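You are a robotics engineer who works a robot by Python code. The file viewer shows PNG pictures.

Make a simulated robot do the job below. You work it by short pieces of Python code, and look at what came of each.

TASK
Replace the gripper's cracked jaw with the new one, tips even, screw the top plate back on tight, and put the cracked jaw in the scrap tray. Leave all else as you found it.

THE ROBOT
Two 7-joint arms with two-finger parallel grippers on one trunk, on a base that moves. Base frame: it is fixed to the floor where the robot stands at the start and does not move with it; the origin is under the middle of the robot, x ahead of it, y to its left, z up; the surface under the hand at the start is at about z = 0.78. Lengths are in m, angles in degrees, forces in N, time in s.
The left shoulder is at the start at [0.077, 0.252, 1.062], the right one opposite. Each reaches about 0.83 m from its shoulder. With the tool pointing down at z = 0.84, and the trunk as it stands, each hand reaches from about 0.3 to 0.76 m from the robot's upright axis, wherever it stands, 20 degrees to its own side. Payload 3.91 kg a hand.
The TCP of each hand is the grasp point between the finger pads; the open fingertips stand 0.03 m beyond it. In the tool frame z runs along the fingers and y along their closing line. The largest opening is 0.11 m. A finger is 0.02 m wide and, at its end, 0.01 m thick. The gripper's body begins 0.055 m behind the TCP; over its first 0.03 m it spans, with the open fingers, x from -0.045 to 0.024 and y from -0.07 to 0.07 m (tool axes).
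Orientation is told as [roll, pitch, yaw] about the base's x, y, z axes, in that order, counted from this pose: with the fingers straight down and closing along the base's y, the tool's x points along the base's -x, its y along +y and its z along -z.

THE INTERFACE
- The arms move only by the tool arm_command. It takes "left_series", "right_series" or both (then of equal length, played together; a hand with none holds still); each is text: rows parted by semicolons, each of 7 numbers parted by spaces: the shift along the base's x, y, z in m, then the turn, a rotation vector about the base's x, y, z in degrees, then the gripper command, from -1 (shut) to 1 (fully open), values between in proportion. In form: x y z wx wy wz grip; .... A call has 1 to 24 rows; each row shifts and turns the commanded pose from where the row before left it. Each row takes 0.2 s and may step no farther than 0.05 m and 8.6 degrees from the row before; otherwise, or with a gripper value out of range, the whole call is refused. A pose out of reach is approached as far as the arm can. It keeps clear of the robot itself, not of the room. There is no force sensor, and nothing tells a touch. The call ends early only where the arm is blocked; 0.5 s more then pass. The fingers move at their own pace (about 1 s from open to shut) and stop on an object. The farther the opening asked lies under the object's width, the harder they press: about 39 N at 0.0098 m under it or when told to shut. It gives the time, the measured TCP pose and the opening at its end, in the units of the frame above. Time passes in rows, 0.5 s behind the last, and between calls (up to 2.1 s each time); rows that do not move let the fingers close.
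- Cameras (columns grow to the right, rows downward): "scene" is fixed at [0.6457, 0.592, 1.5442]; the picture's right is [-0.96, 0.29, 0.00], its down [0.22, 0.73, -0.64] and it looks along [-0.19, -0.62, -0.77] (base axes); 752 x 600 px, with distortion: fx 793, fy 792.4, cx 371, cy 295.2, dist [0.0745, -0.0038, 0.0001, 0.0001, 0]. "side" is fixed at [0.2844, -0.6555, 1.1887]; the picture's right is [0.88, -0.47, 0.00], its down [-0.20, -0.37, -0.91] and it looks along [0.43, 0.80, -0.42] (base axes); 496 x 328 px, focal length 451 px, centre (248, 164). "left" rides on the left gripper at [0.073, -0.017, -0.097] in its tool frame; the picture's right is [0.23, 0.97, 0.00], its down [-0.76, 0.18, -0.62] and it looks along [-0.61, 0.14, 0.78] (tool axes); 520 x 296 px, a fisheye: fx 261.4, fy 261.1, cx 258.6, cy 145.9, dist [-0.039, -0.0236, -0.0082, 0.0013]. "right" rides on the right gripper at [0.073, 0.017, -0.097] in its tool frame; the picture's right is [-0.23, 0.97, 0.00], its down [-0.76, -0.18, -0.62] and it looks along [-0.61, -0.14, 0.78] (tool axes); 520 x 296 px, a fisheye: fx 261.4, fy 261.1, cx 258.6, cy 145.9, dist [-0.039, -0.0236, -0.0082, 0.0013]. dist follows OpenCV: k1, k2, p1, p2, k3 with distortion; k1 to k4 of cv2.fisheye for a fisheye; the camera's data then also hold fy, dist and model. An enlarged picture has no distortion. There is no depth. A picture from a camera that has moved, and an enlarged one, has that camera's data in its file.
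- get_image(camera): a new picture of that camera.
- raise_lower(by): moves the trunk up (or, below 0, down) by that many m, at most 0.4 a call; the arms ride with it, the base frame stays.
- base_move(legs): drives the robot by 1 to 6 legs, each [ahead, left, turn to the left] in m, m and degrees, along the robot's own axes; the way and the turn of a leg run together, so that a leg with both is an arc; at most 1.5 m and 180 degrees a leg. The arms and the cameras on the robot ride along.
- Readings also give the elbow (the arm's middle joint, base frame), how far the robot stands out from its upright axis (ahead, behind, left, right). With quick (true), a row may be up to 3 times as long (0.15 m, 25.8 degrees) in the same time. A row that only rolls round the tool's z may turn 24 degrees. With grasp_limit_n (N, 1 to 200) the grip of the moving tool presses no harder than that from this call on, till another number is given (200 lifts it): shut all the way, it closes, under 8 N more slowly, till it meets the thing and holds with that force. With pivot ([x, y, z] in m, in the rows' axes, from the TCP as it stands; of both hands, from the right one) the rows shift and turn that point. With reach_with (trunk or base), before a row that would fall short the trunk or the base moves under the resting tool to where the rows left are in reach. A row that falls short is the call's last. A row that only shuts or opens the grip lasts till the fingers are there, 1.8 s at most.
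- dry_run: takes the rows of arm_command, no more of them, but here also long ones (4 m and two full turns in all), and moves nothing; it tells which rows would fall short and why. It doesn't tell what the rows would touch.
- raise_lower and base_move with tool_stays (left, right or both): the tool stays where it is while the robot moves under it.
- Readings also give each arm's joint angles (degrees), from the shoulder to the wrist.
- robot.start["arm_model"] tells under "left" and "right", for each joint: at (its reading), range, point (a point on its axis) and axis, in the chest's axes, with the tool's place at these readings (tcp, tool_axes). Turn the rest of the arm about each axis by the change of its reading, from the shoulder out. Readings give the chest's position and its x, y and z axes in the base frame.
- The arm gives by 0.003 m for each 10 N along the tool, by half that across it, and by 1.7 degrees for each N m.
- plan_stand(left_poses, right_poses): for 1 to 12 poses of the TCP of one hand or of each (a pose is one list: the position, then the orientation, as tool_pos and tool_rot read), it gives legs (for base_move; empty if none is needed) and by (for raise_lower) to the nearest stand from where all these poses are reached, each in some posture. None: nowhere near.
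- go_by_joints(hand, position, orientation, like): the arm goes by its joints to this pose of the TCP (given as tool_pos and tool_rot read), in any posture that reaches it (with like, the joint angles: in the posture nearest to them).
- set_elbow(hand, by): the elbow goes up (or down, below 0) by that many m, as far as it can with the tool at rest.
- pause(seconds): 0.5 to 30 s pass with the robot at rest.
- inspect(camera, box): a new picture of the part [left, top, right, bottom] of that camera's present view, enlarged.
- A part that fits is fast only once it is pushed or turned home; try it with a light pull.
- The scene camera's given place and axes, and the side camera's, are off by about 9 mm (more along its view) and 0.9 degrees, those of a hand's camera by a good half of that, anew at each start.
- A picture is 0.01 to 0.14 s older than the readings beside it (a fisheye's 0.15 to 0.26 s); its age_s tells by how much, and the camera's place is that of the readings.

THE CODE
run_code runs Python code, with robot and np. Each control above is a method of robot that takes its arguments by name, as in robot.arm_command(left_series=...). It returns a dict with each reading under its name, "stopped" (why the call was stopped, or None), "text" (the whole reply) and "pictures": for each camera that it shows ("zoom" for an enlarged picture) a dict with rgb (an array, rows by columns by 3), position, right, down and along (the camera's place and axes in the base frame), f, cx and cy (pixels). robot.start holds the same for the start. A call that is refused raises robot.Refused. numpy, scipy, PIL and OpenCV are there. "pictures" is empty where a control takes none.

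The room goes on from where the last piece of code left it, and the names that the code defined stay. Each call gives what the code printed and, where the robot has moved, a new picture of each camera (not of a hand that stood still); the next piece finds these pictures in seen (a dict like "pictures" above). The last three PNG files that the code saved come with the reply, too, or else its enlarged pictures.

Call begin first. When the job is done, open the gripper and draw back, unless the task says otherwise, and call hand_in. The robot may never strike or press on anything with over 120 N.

Request:
begin()

```text
The code runs in /workdir/runs/start0.
clock: 0.0
left_tool_pos: [0.421, 0.4237, 1.0192]
left_tool_rot: [0.0, 0.0, 0.1]
left_opening: 0.1102
left_joint angles: [17.8, 114.3, 24.7, 111.0, 115.1, -89.4, 29.2]
left_elbow: [0.1385, 0.5474, 1.2001]
right_tool_pos: [0.4308, 0.0331, 1.0585]
right_tool_rot: [0.0, -0.1, 0.0]
right_opening: 0.1101
right_joint angles: [129.1, 3.2, -64.9, 91.2, 98.0, -115.2, 91.3]
right_elbow: [0.4077, -0.2457, 1.1127]
trunk travel left (down, up): [-0.325, 0.189]
robot x, y, heading: [-0.0003, -0.0013, 0.1]
stands out: [0.489, 0.311, 0.628, 0.32]
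chest position: [0.0599, -0.0004, 1.0726]
chest axes: [[0.8457, 0.0, -0.5337], [0.0, 1.0, 0.0], [0.5337, 0.0, 0.8457]]
at 0 s; pictures: scene, right, left, side
```

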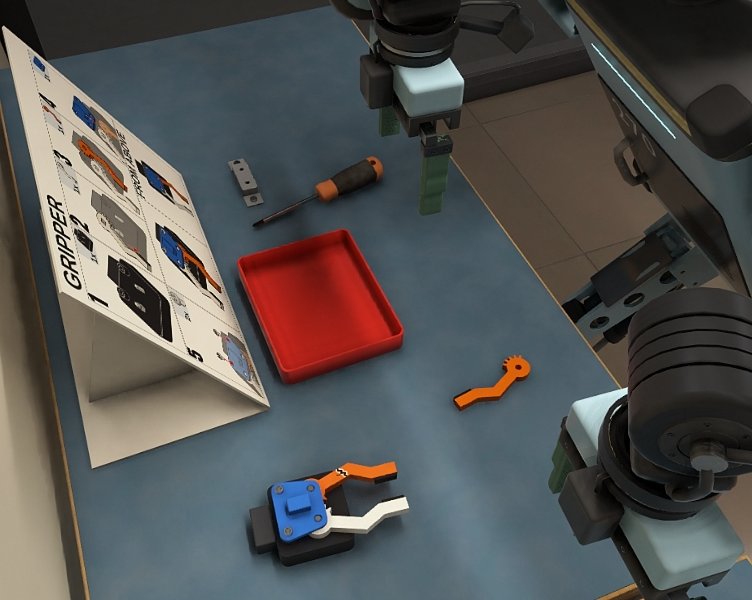

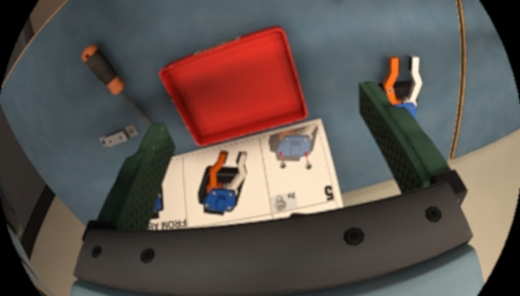

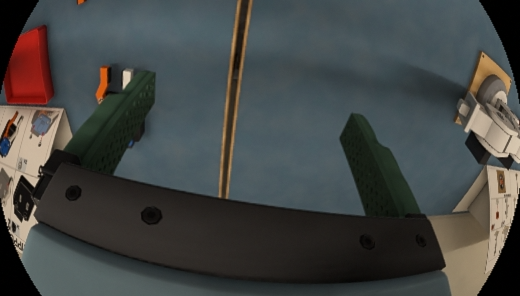

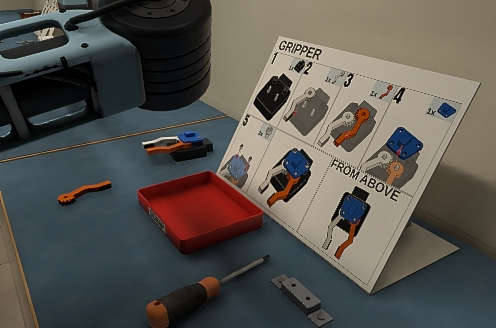

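```python
from PIL import Image
import cv2
print(robot.start.keys())
print(robot.start['arm_model'])
def zoom(cam, box, name):
    r = robot.inspect(camera=cam, box=box)
    p = r['pictures']['zoom']
    Image.fromarray(p['rgb']).save(name)
    print(name, p['rgb'].shape, {k:v for k,v in p.items() if k!='rgb'})
    return p
z1=zoom('scene',[235,440,425,590],'a.png')
z2=zoom('side',[205,25,490,300],'b.png')
z3=zoom('scene',[210,130,400,250],'c.png')
```

```text
dict_keys(['stopped', 'text', 'clock', 'left_tool_pos', 'left_tool_rot', 'left_opening', 'left_joint angles', 'left_elbow', 'right_tool_pos', 'right_tool_rot', 'right_opening', 'right_joint angles', 'right_elbow', 'trunk travel left (down, up)', 'robot x, y, heading', 'stands out', 'chest position', 'chest axes', 'pictures', 'arm_model'])
{'left': {'at': [17.82, 114.33, 24.67, 111.0, 115.05, -89.38, 29.15], 'range': [[-66.0, 170.0], [-23.0, 147.0], [-147.0, 147.0], [2.0, 144.0], [-164.0, 164.0], [-115.0, 115.0], [-172.0, 172.0]], 'point': [[0.02, 0.182, 0.0], [0.02, 0.252, 0.0], [0.0074, 0.343, 0.0392], [0.0005, 0.5501, 0.1498], [0.0782, 0.5259, 0.2126], [0.2336, 0.4241, 0.308], [0.263, 0.4241, 0.2615]], 'axis': [[0.0, -1.0, 0.0], [0.952, 0.0, 0.306], [0.1261, -0.9112, -0.3923], [0.6507, 0.3745, -0.6606], [-0.7442, 0.4871, -0.457], [-0.412, -0.8733, -0.2599], [-0.5337, 0.0001, 0.8456]], 'slides': [False, False, False, False, False, False, False], 'tcp': [0.3351, 0.4241, 0.1473], 'tool_axes': [[-0.8456, 0.0, -0.5337], [0.0001, 1.0, -0.0001], [0.5337, -0.0001, -0.8456]]}, 'right': {'at': [129.07, 3.25, -64.9, 91.2, 98.02, -115.17, 91.28], 'range': [[-66.0, 170.0], [-23.0, 147.0], [-147.0, 147.0], [2.0, 144.0], [-164.0, 164.0], [-115.0, 115.0], [-172.0, 172.0]], 'point': [[0.02, -0.182, 0.0], [0.02, -0.252, 0.0], [0.0974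, -0.2577, 0.0628], [0.2711, -0.2437, 0.2203], [0.2703, -0.1559, 0.2736], [0.2194, 0.0332, 0.3464], [0.2488, 0.0332, 0.2999]], 'axis': [[0.0, -1.0, 0.0], [0.6302, 0.0, -0.7764], [0.7752, -0.0566, 0.6292], [-0.5894, -0.4235, 0.6879], [-0.2438, 0.9051, 0.3484], [0.8449, 0.0218, 0.5345], [0.5347, -0.0006, -0.8451]], 'slides': [False, False, False, False, False, False, False], 'tcp': [0.321, 0.0331, 0.1858], 'tool_axes': [[-0.8451, 0.0006, -0.5347], [0.0008, 1.0, -0.0002], [0.5347, -0.0006, -0.8451]]}}
a.png (599, 752, 3) {'position': array([0.6457, 0.592 , 1.5442]), 'right': array([-0.9571,  0.2898,  0.    ]), 'down': array([ 0.2219,  0.7328, -0.6432]), 'along': array([-0.1864, -0.6156, -0.7657]), 'f': 3151.7, 'cx': 537.9, 'cy': -567.5, 'age_s': 0.117}
b.png (328, 496, 3) {'position': array([ 0.2844, -0.6555,  1.1887]), 'right': array([ 0.8823, -0.4707,  0.    ]), 'down': array([-0.1984, -0.3719, -0.9068]), 'along': array([ 0.4268,  0.8001, -0.4215]), 'f': 537.4, 'cx': 200.2, 'cy': 165.8, 'age_s': 0.099}
c.png (599, 752, 3) {'position': array([0.6457, 0.592 , 1.5442]), 'right': array([-0.9571,  0.2898,  0.    ]), 'down': array([ 0.2219,  0.7328, -0.6432]), 'along': array([-0.1864, -0.6156, -0.7657]), 'f': 3146.3, 'cx': 636.8, 'cy': 715.9, 'age_s': 0.117}
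at 0 s; pictures: a.png, b.png, c.png
```

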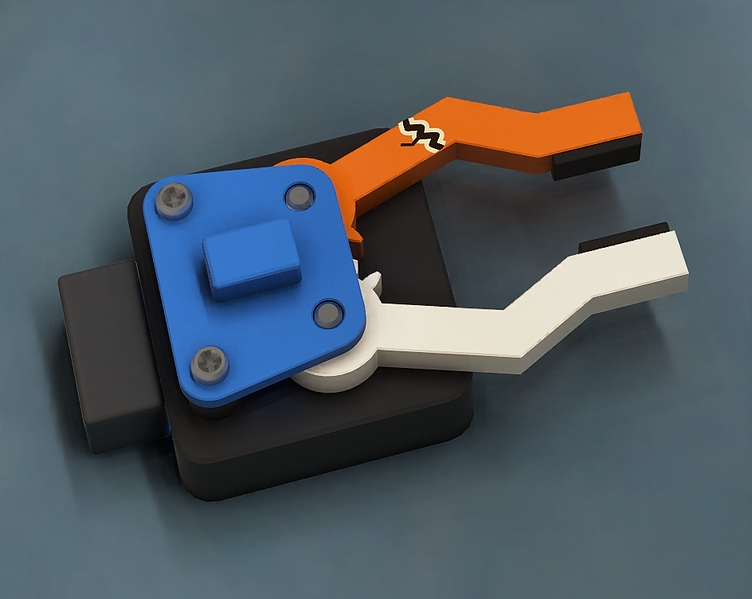

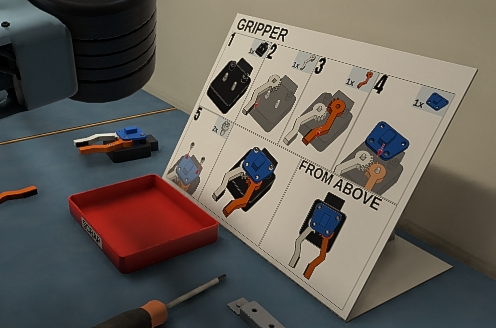

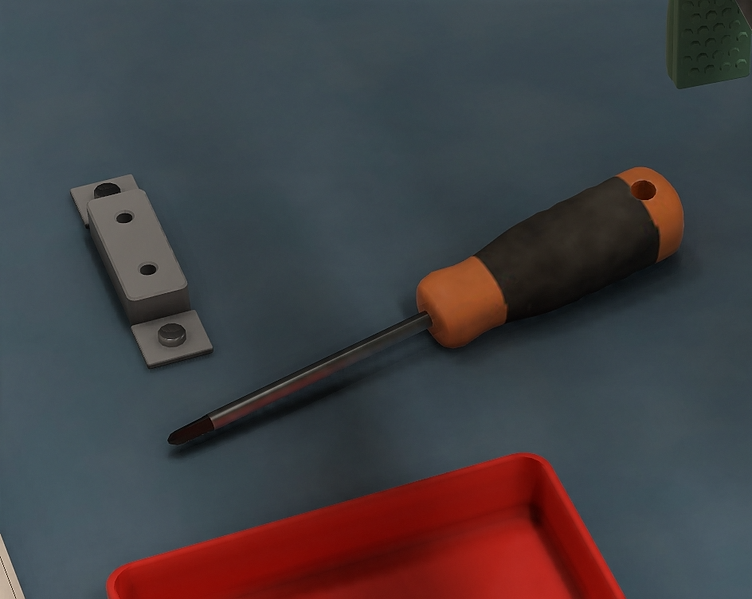

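```python
z=zoom('side',[240,55,370,150],'a.png')
z=zoom('side',[340,70,470,200],'b.png')
z=zoom('side',[210,110,390,270],'c.png')
```

```text
a.png (328, 496, 3) {'position': array([ 0.2844, -0.6555,  1.1887]), 'right': array([ 0.8823, -0.4707,  0.    ]), 'down': array([-0.1984, -0.3719, -0.9068]), 'along': array([ 0.4268,  0.8001, -0.4215]), 'f': 1555.7, 'cx': 51.2, 'cy': 376.3, 'age_s': 0.099}
b.png (328, 496, 3) {'position': array([ 0.2844, -0.6555,  1.1887]), 'right': array([ 0.8823, -0.4707,  0.    ]), 'down': array([-0.1984, -0.3719, -0.9068]), 'along': array([ 0.4268,  0.8001, -0.4215]), 'f': 1136.9, 'cx': -129.7, 'cy': 237.2, 'age_s': 0.099}
c.png (328, 496, 3) {'position': array([ 0.2844, -0.6555,  1.1887]), 'right': array([ 0.8823, -0.4707,  0.    ]), 'down': array([-0.1984, -0.3719, -0.9068]), 'along': array([ 0.4268,  0.8001, -0.4215]), 'f': 923.7, 'cx': 141.4, 'cy': 110.7, 'age_s': 0.099}
at 0 s; pictures: a.png, b.png, c.png
```

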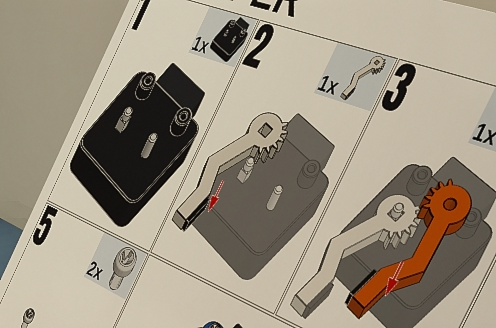

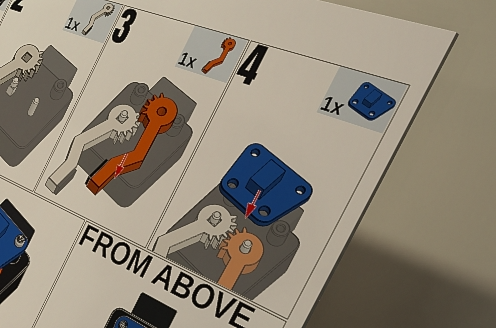

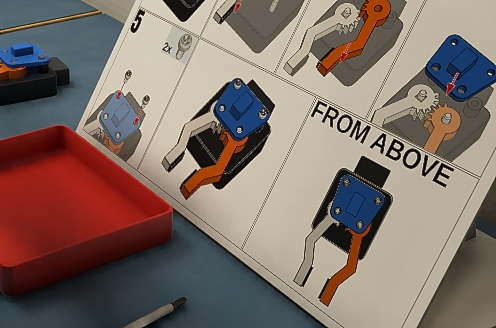

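```python
z=zoom('scene',[440,335,550,425],'a.png')
z=zoom('scene',[255,465,355,555],'b.png')
z=zoom('side',[135,115,220,175],'c.png')
```

```text
a.png (599, 752, 3) {'position': array([0.6457, 0.592 , 1.5442]), 'right': array([-0.9571,  0.2898,  0.    ]), 'down': array([ 0.2219,  0.7328, -0.6432]), 'along': array([-0.1864, -0.6156, -0.7657]), 'f': 5282.3, 'cx': -447.0, 'cy': -264.2, 'age_s': 0.117}
b.png (599, 752, 3) {'position': array([0.6457, 0.592 , 1.5442]), 'right': array([-0.9571,  0.2898,  0.    ]), 'down': array([ 0.2219,  0.7328, -0.6432]), 'along': array([-0.1864, -0.6156, -0.7657]), 'f': 5344.5, 'cx': 818.3, 'cy': -1139.6, 'age_s': 0.117}
c.png (328, 496, 3) {'position': array([ 0.2844, -0.6555,  1.1887]), 'right': array([ 0.8823, -0.4707,  0.    ]), 'down': array([-0.1984, -0.3719, -0.9068]), 'along': array([ 0.4268,  0.8001, -0.4215]), 'f': 2463.2, 'cx': 633.4, 'cy': 267.9, 'age_s': 0.099}
at 0 s; pictures: a.png, b.png, c.png
```

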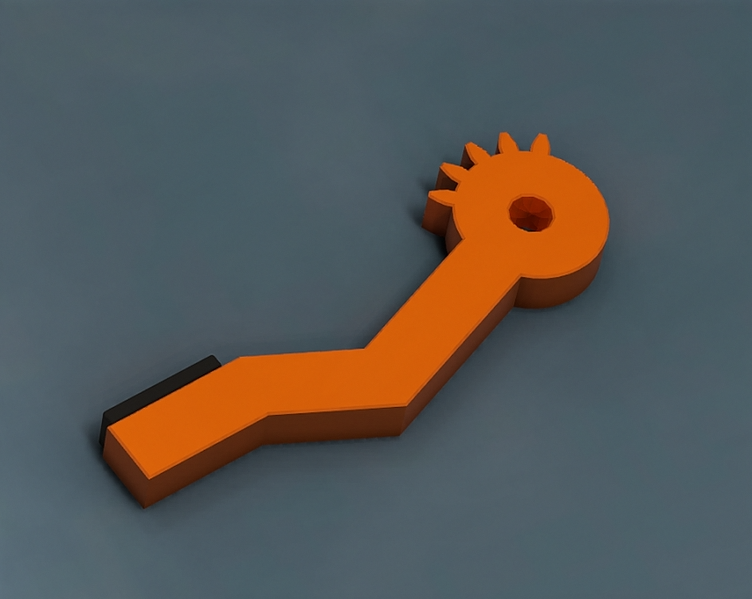

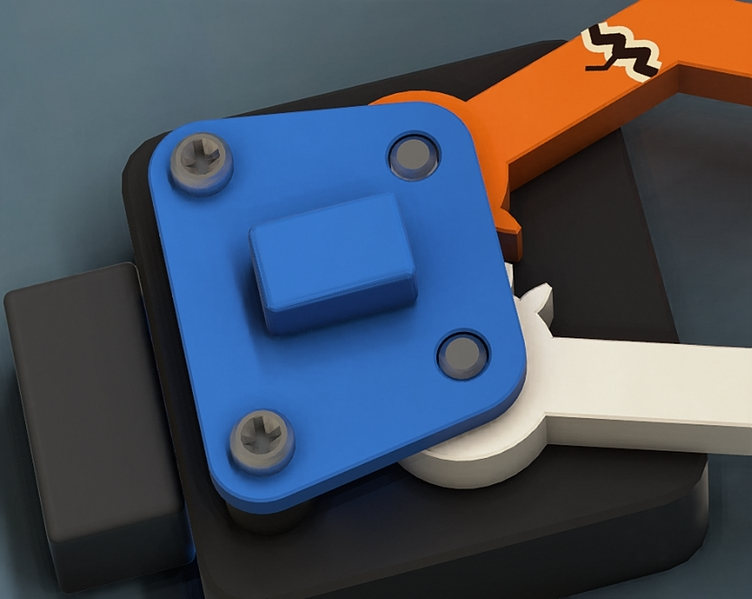

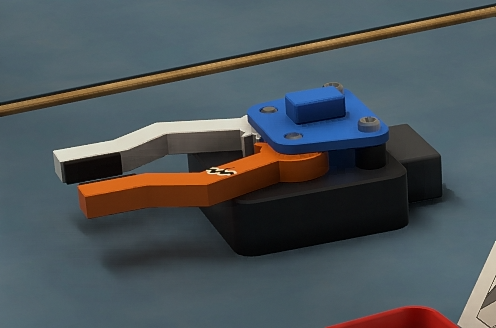

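```python
from scipy.spatial.transform import Rotation as Rot
np.set_printoptions(precision=4, suppress=True, linewidth=160)
P0=robot.start['pictures']
for k,v in P0.items(): print(k,{a:b for a,b in v.items() if a!='rgb'})
def cam_R(p):
    R=np.array([p['right'],p['down'],p['along']],float).T
    U,_,Vt=np.linalg.svd(R); return U@Vt
def norm_pt(p,uv):
    u,v=uv
    fx=p['f']; fy=p.get('fy',fx)
    K=np.array([[fx,0,p['cx']],[0,fy,p['cy']],[0,0,1.]])
    if 'dist' in p and p['dist'] is not None:
        d=np.array(p['dist'],float)
        if len(d)==4:
            x=cv2.fisheye.undistortPoints(np.array([[[u,v]]],float),K,d)[0,0]
        else:
            x=cv2.undistortPoints(np.array([[[u,v]]],float),K,d)[0,0]
    else:
        x=np.array([(u-p['cx'])/fx,(v-p['cy'])/fy])
    return np.array([x[0],x[1],1.])
def ray(p,uv):
    d=cam_R(p)@norm_pt(p,uv); return np.array(p['position'],float), d/np.linalg.norm(d)
def onz(p,uv,z):
    o,d=ray(p,uv); return o+d*(z-o[2])/d[2]
def tri(*obs):
    A=np.zeros((3,3));b=np.zeros(3);rs=[]
    for p,uv in obs:
        o,d=ray(p,uv);M=np.eye(3)-np.outer(d,d);A+=M;b+=M@o;rs.append((o,M))
    X=np.linalg.solve(A,b)
    return X,[round(float(np.linalg.norm(M@(X-o))),4) for o,M in rs]
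S=P0['scene'];SD=P0['side']
zs=zoom('scene',[255,465,355,555],'a.png'); zd=zoom('side',[135,115,220,175],'b.png')
print('screwR',tri((zs,(201,157)),(zd,(369,121))))
print('screwL',tri((zs,(262,435)),(zd,(333,85))))
print('pinO',tri((zs,(413,157)),(zd,(294,135))))
print('pinW',tri((zs,(463,355)),(zd,(268,109))))
for n,uv in dict(jawhole=(518,367),jawtip=(458,402),sdtip=(254,225),sdend=(381,165),h1=(241,163),h2=(247,179),tray1=(238,262),tray2=(346,231),tray3=(403,333),tray4=(286,372),sheet=(269,406)).items():
    print(n,onz(S,uv,0.785))
```

```text
scene {'position': array([0.6457, 0.592 , 1.5442]), 'right': array([-0.9571,  0.2898,  0.    ]), 'down': array([ 0.2219,  0.7328, -0.6432]), 'along': array([-0.1864, -0.6156, -0.7657]), 'f': 793.0, 'cx': 371.0, 'cy': 295.2, 'fy': 792.4, 'dist': array([ 0.0745, -0.0038,  0.0001,  0.0001,  0.    ]), 'model': 'radial', 'age_s': 0.117}
right {'position': array([0.3591, 0.0495, 1.1564]), 'right': array([ 0.228 ,  0.9737, -0.0003]), 'down': array([ 0.7611, -0.178 ,  0.6237]), 'along': array([ 0.6073, -0.1424, -0.7816]), 'f': 261.4, 'cx': 258.6, 'cy': 145.9, 'fy': 261.1, 'dist': array([-0.039 , -0.0236, -0.0082,  0.0013]), 'model': 'fisheye', 'age_s': 0.203}
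left {'position': array([0.3484, 0.4079, 1.1158]), 'right': array([-0.2273,  0.9739, -0.0019]), 'down': array([0.762 , 0.1791, 0.6223]), 'along': array([ 0.6063,  0.1401, -0.7828]), 'f': 261.4, 'cx': 258.6, 'cy': 145.9, 'fy': 261.1, 'dist': array([-0.039 , -0.0236, -0.0082,  0.0013]), 'model': 'fisheye', 'age_s': 0.224}
side {'position': array([ 0.2844, -0.6555,  1.1887]), 'right': array([ 0.8823, -0.4707,  0.    ]), 'down': array([-0.1984, -0.3719, -0.9068]), 'along': array([ 0.4268,  0.8001, -0.4215]), 'f': 450.6, 'cx': 248.0, 'cy': 164.0, 'age_s': 0.099}
a.png (599, 752, 3) {'position': array([0.6457, 0.592 , 1.5442]), 'right': array([-0.9571,  0.2898,  0.    ]), 'down': array([ 0.2219,  0.7328, -0.6432]), 'along': array([-0.1864, -0.6156, -0.7657]), 'f': 5344.5, 'cx': 818.3, 'cy': -1139.6, 'age_s': 0.117}
b.png (328, 496, 3) {'position': array([ 0.2844, -0.6555,  1.1887]), 'right': array([ 0.8823, -0.4707,  0.    ]), 'down': array([-0.1984, -0.3719, -0.9068]), 'along': array([ 0.4268,  0.8001, -0.4215]), 'f': 2463.2, 'cx': 633.4, 'cy': 267.9, 'age_s': 0.099}
screwR (array([0.6291, 0.2212, 0.8196]), [0.0008, 0.0008])
screwL (array([0.6306, 0.2657, 0.8201]), [0.0012, 0.0012])
pinO (array([0.5992, 0.2287, 0.8165]), [0.0009, 0.0009])
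pinW (array([0.5999, 0.2609, 0.8166]), [0.001, 0.001])
jawhole [0.3294 0.135  0.785 ]
jawtip [0.4129 0.1596 0.785 ]
sdtip [ 0.576  -0.1824  0.785 ]
sdend [ 0.3757 -0.2499  0.785 ]
h1 [ 0.5685 -0.3123  0.785 ]
h2 [ 0.567  -0.2759  0.785 ]
tray1 [ 0.6092 -0.1219  0.785 ]
tray2 [ 0.4604 -0.1358  0.785 ]
tray3 [0.4413 0.0496 0.785 ]
tray4 [0.5884 0.0641 0.785 ]
sheet [0.6167 0.1033 0.785 ]
at 0 s; pictures: a.png, b.png
```

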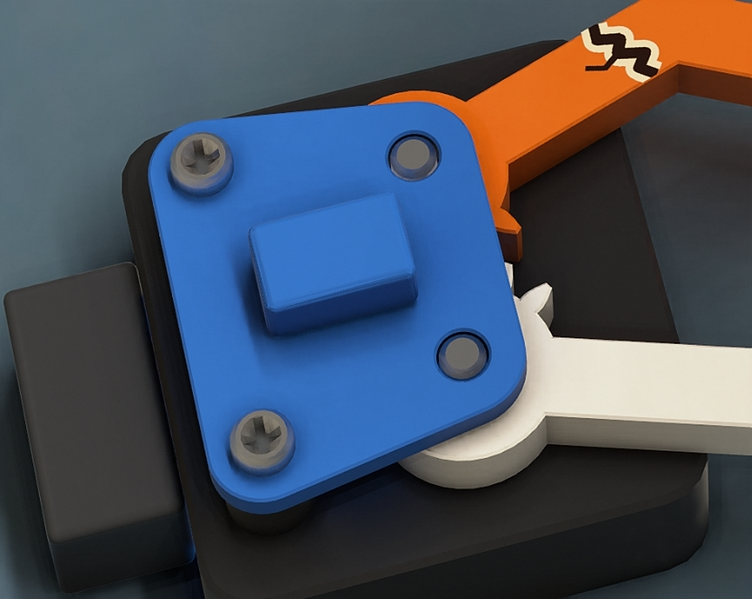

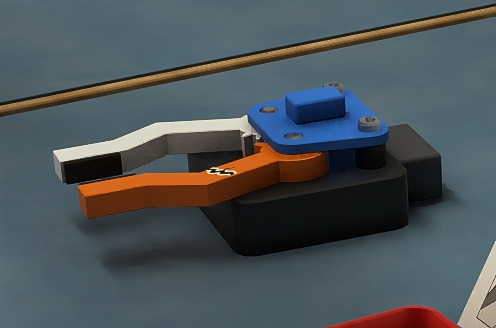

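```python
print('sheet topL',tri((S,(60,291)),(SD,(279,36))))
print('sheet topR',tri((S,(3,26)),(SD,(482,82))))
print('sheet botL',onz(S,(269,406),0.78),'backL',onz(S,(91,467),0.78),'botR',onz(SD,(372,293),0.78))
print('front edge',onz(S,(450,155),0.78),onz(S,(620,388),0.78),'back edge',onz(S,(88,598),0.78),onz(S,(2,110),0.78),'right edge',onz(S,(200,33),0.78))
print('sd tip',tri((S,(254,225)),(SD,(269,258))))
print('h1',tri((S,(241,163)),(SD,(309,299))),'h2',tri((S,(247,179)),(SD,(293,285))))
print('jaw',tri((S,(518,367)),(SD,(66,197))))
R0=np.diag([-1.,1,-1])
def rpy2R(r): return Rot.from_euler('xyz',r,degrees=True).as_matrix()@R0
def R2rpy(R): return Rot.from_matrix(R@R0.T).as_euler('xyz',degrees=True)
def rv(v): return Rot.from_rotvec(np.array(v,float),degrees=True).as_matrix()
def Rz(a): return rv([0,0,a])
last=robot.start
def meas(h,r=None):
    r=r or last
    return np.array(r[h+'_tool_pos'],float),rpy2R(r[h+'_tool_rot'])
print(repr(last['left_tool_pos']),repr(last['left_tool_rot']),repr(last['left_joint angles']))
print(robot.dry_run(left_series="0.15 -0.17 -0.08 0 0 0 1")['text'])
print([m for m in dir(robot) if not m.startswith('_')])
```

```text
sheet topL (array([0.7648, 0.1138, 1.0449]), [0.0013, 0.0013])
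sheet topR (array([ 0.8032, -0.3045,  1.0444]), [0.0001, 0.0001])
sheet botL [0.6165 0.1001 0.78  ] backL [0.8106 0.1185 0.78  ] botR [ 0.6521 -0.317   0.78  ]
front edge [ 0.2701 -0.247   0.78  ] [0.2286 0.1917 0.78  ] back edge [0.8217 0.2562 0.78  ] [ 0.8926 -0.5405  0.78  ] right edge [ 0.5701 -0.6705  0.78  ]
sd tip (array([ 0.5731, -0.1863,  0.7796]), [0.0027, 0.0027])
h1 (array([ 0.5661, -0.2994,  0.7935]), [0.0038, 0.0038]) h2 (array([ 0.5643, -0.2657,  0.7917]), [0.0039, 0.0039])
jaw (array([0.3304, 0.1365, 0.7874]), [0.0, 0.0])
[0.421, 0.4237, 1.0192] [0.0, 0.0, 0.1] [17.8, 114.3, 24.7, 111.0, 115.1, -89.4, 29.2]
every row is in reach
['Refused', 'start']
at 0 s; pictures: scene, side
```

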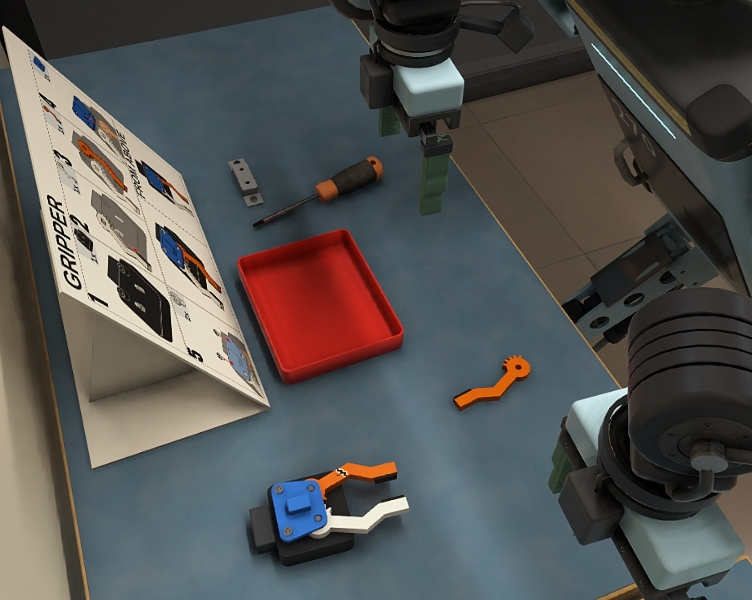

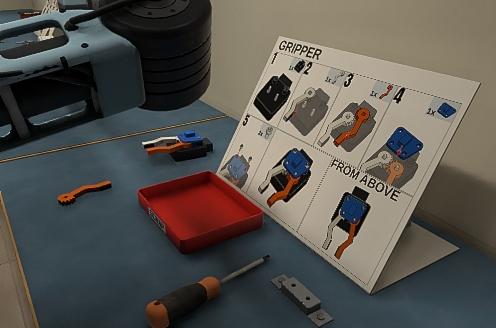

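```python
CMD={h:[*meas(h),1.0] for h in ('left','right')}
CMD['left'][1]=rpy2R([0,0,0]);CMD['right'][1]=rpy2R([0,0,0])
def show(r,hs=('left','right')):
    for h in hs:
        if h+'_tool_pos' in r:
            print(' ',h,r[h+'_tool_pos'],r[h+'_tool_rot'],'open',r[h+'_opening'],'q',r[h+'_joint angles'],'cmd',CMD[h][0],R2rpy(CMD[h][1]).round(1))
    if r.get('stopped'): print('  STOPPED:',r['stopped'])
def rows_to(h,p=None,R=None,g=None,v=0.03,w=7.0,n=None):
    p0,Rc,g0=CMD[h]
    p=p0 if p is None else np.array(p,float)
    R=Rc if R is None else (rpy2R(R) if np.ndim(R)==1 else R)
    g=g0 if g is None else g
    d=p-p0; a=Rot.from_matrix(R@Rc.T).as_rotvec(degrees=True)
    if n is None: n=int(max(1,np.ceil(np.linalg.norm(d)/v-1e-9),np.ceil(np.linalg.norm(a)/w-1e-9)))
    return [list(d/n)+list(a/n)+[g]]*n
def fmt(rows): return '; '.join(' '.join('%.6f'%x for x in r) for r in rows)
def play(h,rows,quiet=False,**kw):
    global last
    for i in range(0,len(rows),24):
        ch=rows[i:i+24]
        r=robot.arm_command(**{h+'_series':fmt(ch)},**kw)
        last=r
        for x in ch:
            CMD[h][0]=CMD[h][0]+np.array(x[:3]); CMD[h][1]=rv(x[3:6])@CMD[h][1]; CMD[h][2]=x[6]
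        if r.get('stopped'):
            print('STOPPED',r['text'])
            CMD[h][0],CMD[h][1]=meas(h,r)
            raise RuntimeError('stopped')
    if not quiet: show(r,(h,))
    return r
def go(h,p=None,R=None,g=None,v=0.03,w=7.0,n=None,quiet=False,**kw):
    return play(h,rows_to(h,p,R,g,v,w,n),quiet,**kw)
def dry(h,p=None,R=None):
    print(robot.dry_run(**{h+'_series':fmt(rows_to(h,p,R,n=1))})['text'])
r=go('left',[0.575,0.245,0.93],[0,0,0])
print(r['text']); print(r['pictures'].keys())
```

```text
left [0.5771, 0.2429, 0.9281] [0.0, 0.0, 0.1] open 0.1102 q [-31.1, 143.5, 59.2, 87.6, 112.2, -77.6, 42.9] cmd [0.575 0.245 0.93 ] [0. 0. 0.]
clock: 2.5
left_tool_pos: [0.5771, 0.2429, 0.9281]
left_tool_rot: [0.0, 0.0, 0.1]
left_opening: 0.1102
left_joint angles: [-31.1, 143.5, 59.2, 87.6, 112.2, -77.6, 42.9]
left_elbow: [0.3365, 0.4262, 1.1747]
right_tool_pos: [0.4308, 0.0331, 1.0583]
right_tool_rot: [0.0, -0.1, 0.0]
right_opening: 0.1101
right_joint angles: [129.2, 3.2, -64.8, 91.1, 98.1, -115.3, 91.3]
right_elbow: [0.4077, -0.2457, 1.1127]
left joints allow a turn about the tool's z of: [210.0, -130.0]
trunk travel left (down, up): [-0.325, 0.189]
robot x, y, heading: [-0.0004, -0.0013, 0.1]
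stands out: [0.63, 0.312, 0.51, 0.32]
chest position: [0.0596, 0.0001, 1.072]
chest axes: [[0.845, 0.0, -0.5347], [0.0, 1.0, -0.0001], [0.5347, 0.0001, 0.845]]
dict_keys([])
at 2 s; pictures: scene, left, side
```

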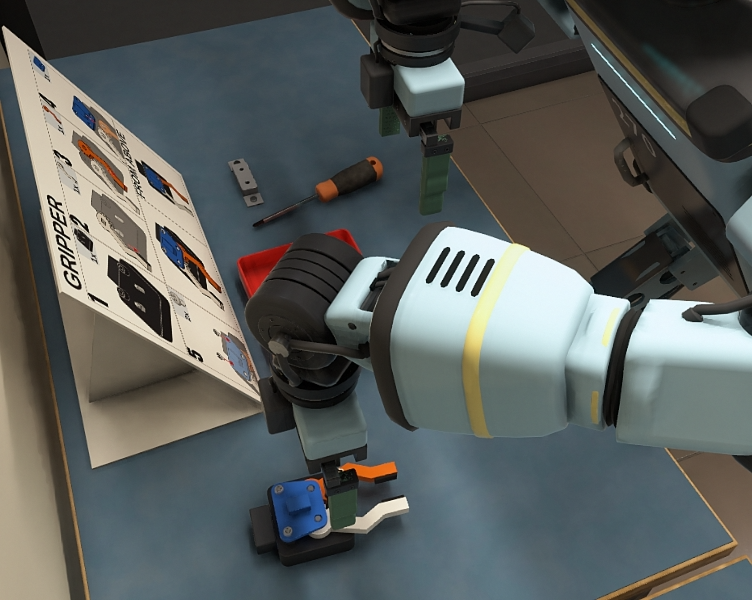

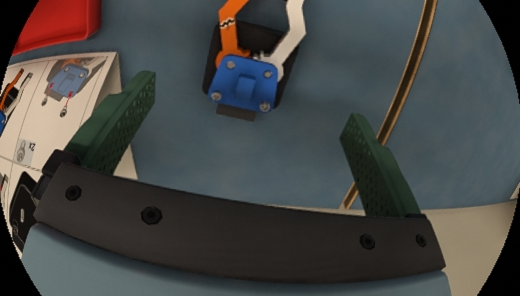

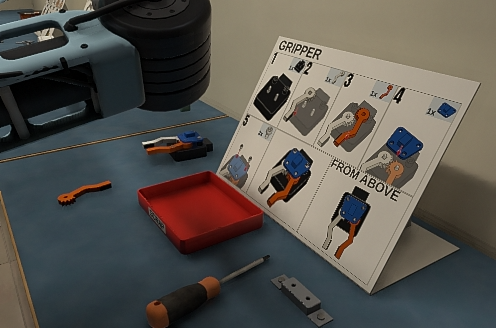

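```python
r=robot.pause(seconds=1); show(r,('left',))
r=robot.inspect(camera='left',box=[175,35,325,125]); p=r['pictures']['zoom']; print(r['text']); print({k:v for k,v in p.items() if k!='rgb'},p['rgb'].shape)
Image.fromarray(p['rgb']).resize((1040,592),Image.BICUBIC).save('a.png')
for i in range(3):
    r=go('left',CMD['left'][0]+[0.002,0,0])
    r=robot.pause(seconds=1); show(r,('left',))
```

```text
left [0.5772, 0.2429, 0.9285] [0.0, 0.0, 0.1] open 0.1102 q [-31.0, 143.5, 59.1, 87.7, 112.2, -77.6, 42.9] cmd [0.575 0.245 0.93 ] [0. 0. 0.]
3.11 times; it has an f, cx and cy of its own
{'position': array([0.5044, 0.2271, 1.0269]), 'right': array([-0.2278,  0.9737, -0.    ]), 'down': array([0.762 , 0.1782, 0.6225]), 'along': array([ 0.6061,  0.1418, -0.7826]), 'f': 811.7, 'cx': 292.0, 'cy': 486.3, 'age_s': 0.212} (520, 520, 3)
  left [0.5782, 0.2432, 0.9296] [0.0, 0.0, 0.1] open 0.1102 q [-31.1, 143.6, 59.2, 87.3, 112.3, -77.7, 42.7] cmd [0.577 0.245 0.93 ] [0. 0. 0.]
  left [0.578, 0.2434, 0.9295] [0.0, 0.0, 0.1] open 0.1102 q [-31.1, 143.6, 59.1, 87.3, 112.3, -77.6, 42.7] cmd [0.577 0.245 0.93 ] [0. 0. 0.]
  left [0.5815, 0.2441, 0.9292] [0.0, 0.0, 0.1] open 0.1102 q [-31.3, 143.8, 59.2, 86.6, 112.4, -77.7, 42.3] cmd [0.579 0.245 0.93 ] [0. 0. 0.]
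  left [0.5813, 0.2441, 0.9291] [0.0, 0.0, 0.1] open 0.1102 q [-31.3, 143.8, 59.2, 86.7, 112.4, -77.7, 42.3] cmd [0.579 0.245 0.93 ] [0. 0. 0.]
  left [0.5831, 0.2443, 0.9288] [0.0, 0.0, 0.1] open 0.1102 q [-31.4, 144.1, 59.2, 86.0, 112.5, -77.8, 41.9] cmd [0.581 0.245 0.93 ] [0. 0. 0.]
  left [0.5831, 0.2445, 0.9288] [0.0, 0.0, 0.1] open 0.1102 q [-31.4, 144.1, 59.2, 86.0, 112.5, -77.8, 41.9] cmd [0.581 0.245 0.93 ] [0. 0. 0.]
at 8 s; pictures: scene, left, side, a.png
```

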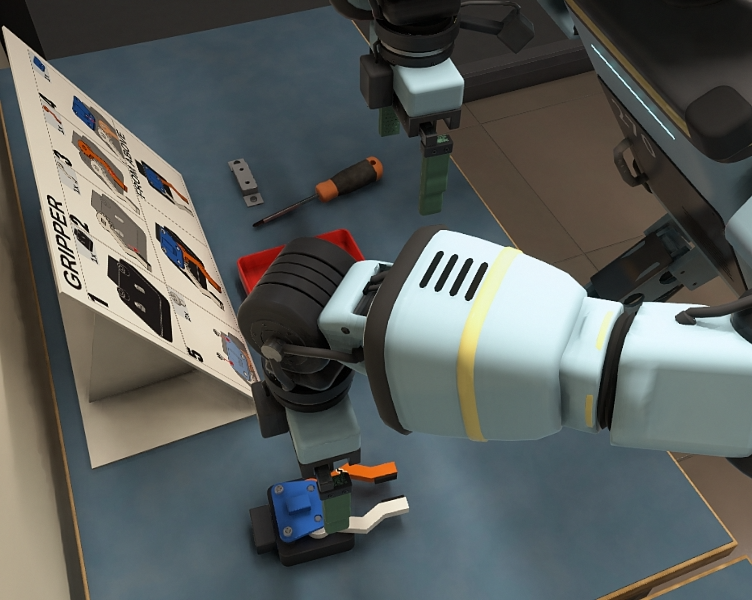

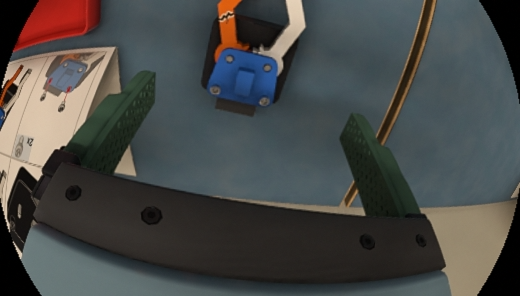

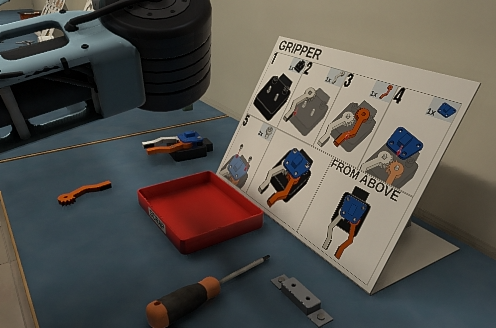

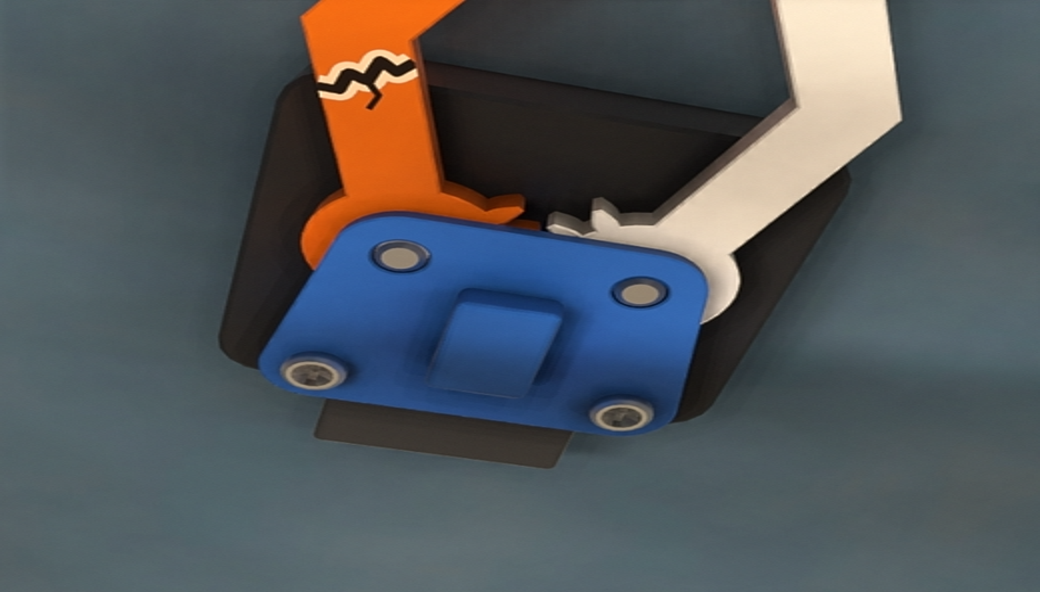

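```python
def proj(p,X):
    X=np.atleast_2d(np.array(X,float)); Y=(X-np.array(p['position']))@cam_R(p)
    fx=p['f']; fy=p.get('fy',fx)
    K=np.array([[fx,0,p['cx']],[0,fy,p['cy']],[0,0,1.]])
    if p.get('dist') is not None:
        d=np.array(p['dist'],float)
        if len(d)==4: uv=cv2.fisheye.projectPoints(Y.reshape(-1,1,3),np.zeros(3),np.zeros(3),K,d)[0].reshape(-1,2)
        else: uv=cv2.projectPoints(Y.reshape(-1,1,3),np.zeros(3),np.zeros(3),K,d)[0].reshape(-1,2)
    else: uv=Y[:,:2]/Y[:,2:]*[fx,fy]+[p['cx'],p['cy']]
    return uv if len(uv)>1 else uv[0]
NOMCAM={}
for h,s in (('left',-1),('right',1)):
    pp=P0[h]; t,Rt=meas(h,robot.start)
    NOMCAM[h]=(np.array([0.0725,0.0165*s,-0.0975]),Rt.T@cam_R(pp))
def handpic(h):
    t,Rt=meas(h); Rc=Rt@NOMCAM[h][1]
    p={k:v for k,v in P0[h].items() if k!='rgb'}
    p.update(position=t+Rt@NOMCAM[h][0],right=Rc[:,0],down=Rc[:,1],along=Rc[:,2]); return p
SZ={'scene':(752,600),'side':(496,328),'left':(520,296),'right':(520,296)}
def look(cam,X,half=0.04,name=None):
    p=P0[cam] if cam in('scene','side') else handpic(cam)
    uv=proj(p,X); dist=np.linalg.norm(np.array(X)-p['position']); hp=half/dist*p['f']
    W,H=SZ[cam]; asp={'scene':752/600,'side':496/328}.get(cam,1.0)
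    hw,hh=hp*asp,hp
    u=np.clip(uv[0],hw,W-hw); v=np.clip(uv[1],hh,H-hh)
    box=[int(round(x)) for x in (max(0,u-hw),max(0,v-hh),min(W,u+hw),min(H,v+hh))]
    r=robot.inspect(camera=cam,box=box); z=dict(r['pictures']['zoom']); z['cam']=cam
    z['read']={h:meas(h) for h in('left','right')}; z['cmd']={h:(CMD[h][0].copy(),CMD[h][1].copy()) for h in CMD}
    if name: Image.fromarray(z['rgb']).save(name)
    return z
def sheet(ims,name,cols=3,scale=1.0):
    ims=[i['rgb'] if isinstance(i,dict) else i for i in ims]
    h=max(i.shape[0] for i in ims); w=max(i.shape[1] for i in ims); rows=(len(ims)+cols-1)//cols
    o=np.zeros((rows*h,min(cols,len(ims))*w,3),np.uint8)
    for k,i in enumerate(ims): o[k//cols*h:k//cols*h+i.shape[0],k%cols*w:k%cols*w+i.shape[1]]=i
    if scale!=1: o=cv2.resize(o,None,fx=scale,fy=scale,interpolation=cv2.INTER_AREA if scale<1 else cv2.INTER_CUBIC)
    Image.fromarray(o).save(name)
def settle(s=0.5):
    global last
    last=robot.pause(seconds=s); return last
C=np.array([0.614,0.245,0.816])
views=[([0.58,0.245,0.91],[0,0,0]),([0.56,0.245,0.89],[0,-20,0]),([0.57,0.30,0.91],[0,0,0]),([0.57,0.19,0.91],[0,0,0]),
       ([0.60,0.27,0.90],[0,0,-50]),([0.60,0.22,0.90],[0,0,50]),([0.61,0.27,0.90],[0,0,-100]),([0.54,0.245,0.95],[0,0,0]),([0.59,0.28,0.90],[-20,0,0])]
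for p,R in views: dry('left',p,R)
```

```text
every row is in reach
every row is in reach
every row is in reach
every row is in reach
every row is in reach
every row is in reach
every row is in reach
every row is in reach
every row is in reach
at 8 s; pictures: scene, side
```

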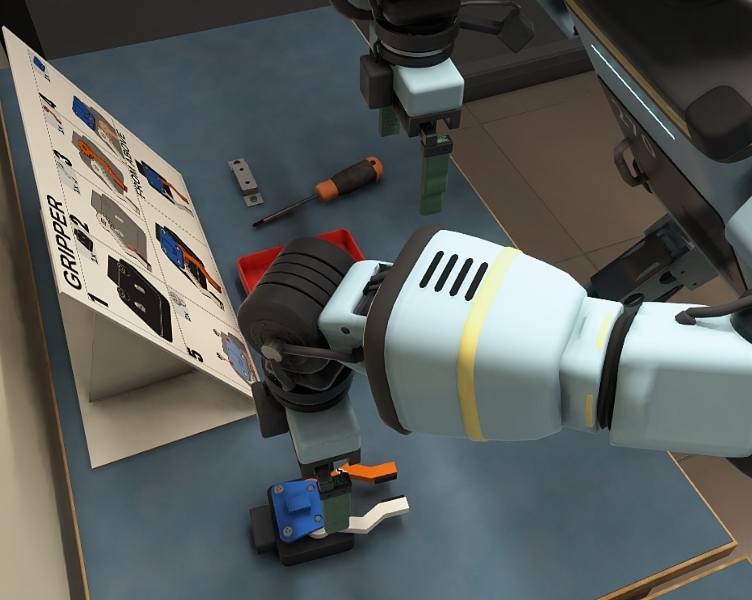

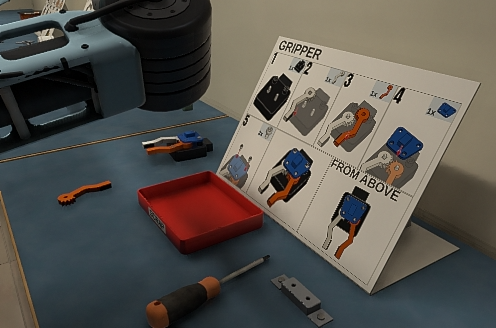

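```python
VL=[]
for p,R in views:
    go('left',p,R,quiet=True); settle(0.6); show(last,('left',))
    z=look('left',C,0.042); VL.append(z)
    t,Rt=z['read']['left']
    print('    cam in tool',Rt.T@(z['position']-t), 'vs cmd',CMD['left'][1].T@(z['position']-CMD['left'][0]))
sheet(VL,'a.png')
```

```text
left [0.581, 0.2434, 0.9106] [0.0, 0.0, 0.1] open 0.1102 q [-32.9, 143.9, 58.3, 87.0, 111.4, -75.6, 42.6] cmd [0.58  0.245 0.91 ] [0. 0. 0.]
    cam in tool [ 0.0729 -0.0158 -0.0967] vs cmd [ 0.0719 -0.0175 -0.0973]
  left [0.5609, 0.2458, 0.8884] [-0.1, -20.0, 0.2] open 0.1102 q [-27.6, 135.9, 51.9, 109.4, 86.6, -58.3, 63.9] cmd [0.56  0.245 0.89 ] [  0. -20.   0.]
    cam in tool [ 0.0726 -0.0161 -0.0975] vs cmd [ 0.0722 -0.0155 -0.0957]
  left [0.5709, 0.3012, 0.9109] [-0.2, 0.2, 0.0] open 0.1102 q [-29.7, 137.3, 54.0, 89.0, 111.5, -75.2, 36.9] cmd [0.57 0.3  0.91] [0. 0. 0.]
    cam in tool [ 0.0733 -0.0167 -0.0958] vs cmd [ 0.0721 -0.0152 -0.097 ]
  left [0.5709, 0.1899, 0.911] [-0.3, 0.0, 0.0] open 0.1102 q [-38.9, 146.9, 68.7, 88.6, 106.4, -80.0, 51.1] cmd [0.57 0.19 0.91] [0. 0. 0.]
    cam in tool [ 0.0733 -0.0161 -0.0974] vs cmd [ 0.0724 -0.0157 -0.0985]
  left [0.6015, 0.2696, 0.9004] [0.1, -0.1, -50.0] open 0.1102 q [-42.2, 140.8, 70.9, 81.2, 103.3, -82.7, -10.8] cmd [0.6  0.27 0.9 ] [  0.   0. -50.]
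    cam in tool [ 0.0729 -0.0174 -0.0958] vs cmd [ 0.0718 -0.0166 -0.096 ]
  left [0.603, 0.2209, 0.8994] [0.0, 0.1, 50.1] open 0.1102 q [-40.9, 146.8, 68.8, 80.9, 105.8, -80.8, 93.9] cmd [0.6  0.22 0.9 ] [ 0.  0. 50.]
    cam in tool [ 0.0738 -0.0171 -0.0974] vs cmd [ 0.0709 -0.0189 -0.0969]
  left [0.6122, 0.2707, 0.899] [0.3, 0.1, -99.9] open 0.1102 q [-46.5, 141.5, 76.6, 78.0, 99.8, -85.5, -61.9] cmd [0.61 0.27 0.9 ] [   0.    0. -100.]
    cam in tool [ 0.0735 -0.0181 -0.0983] vs cmd [ 0.0743 -0.0167 -0.0973]
  left [0.5412, 0.2465, 0.9494] [0.1, -0.3, 0.1] open 0.1102 q [-34.8, 136.0, 72.9, 96.9, 105.5, -87.0, 50.2] cmd [0.54  0.245 0.95 ] [-0.  0.  0.]
    cam in tool [ 0.0725 -0.0175 -0.0985] vs cmd [ 0.0718 -0.0163 -0.0975]
  left [0.5904, 0.282, 0.8997] [-19.8, -0.4, 0.0] open 0.1102 q [-46.2, 130.8, 76.5, 82.5, 115.0, -75.6, 29.4] cmd [0.59 0.28 0.9 ] [-20.   0.   0.]
    cam in tool [ 0.0734 -0.0177 -0.0963] vs cmd [ 0.0737 -0.0159 -0.0962]
at 33 s; pictures: scene, left, side, a.png
```

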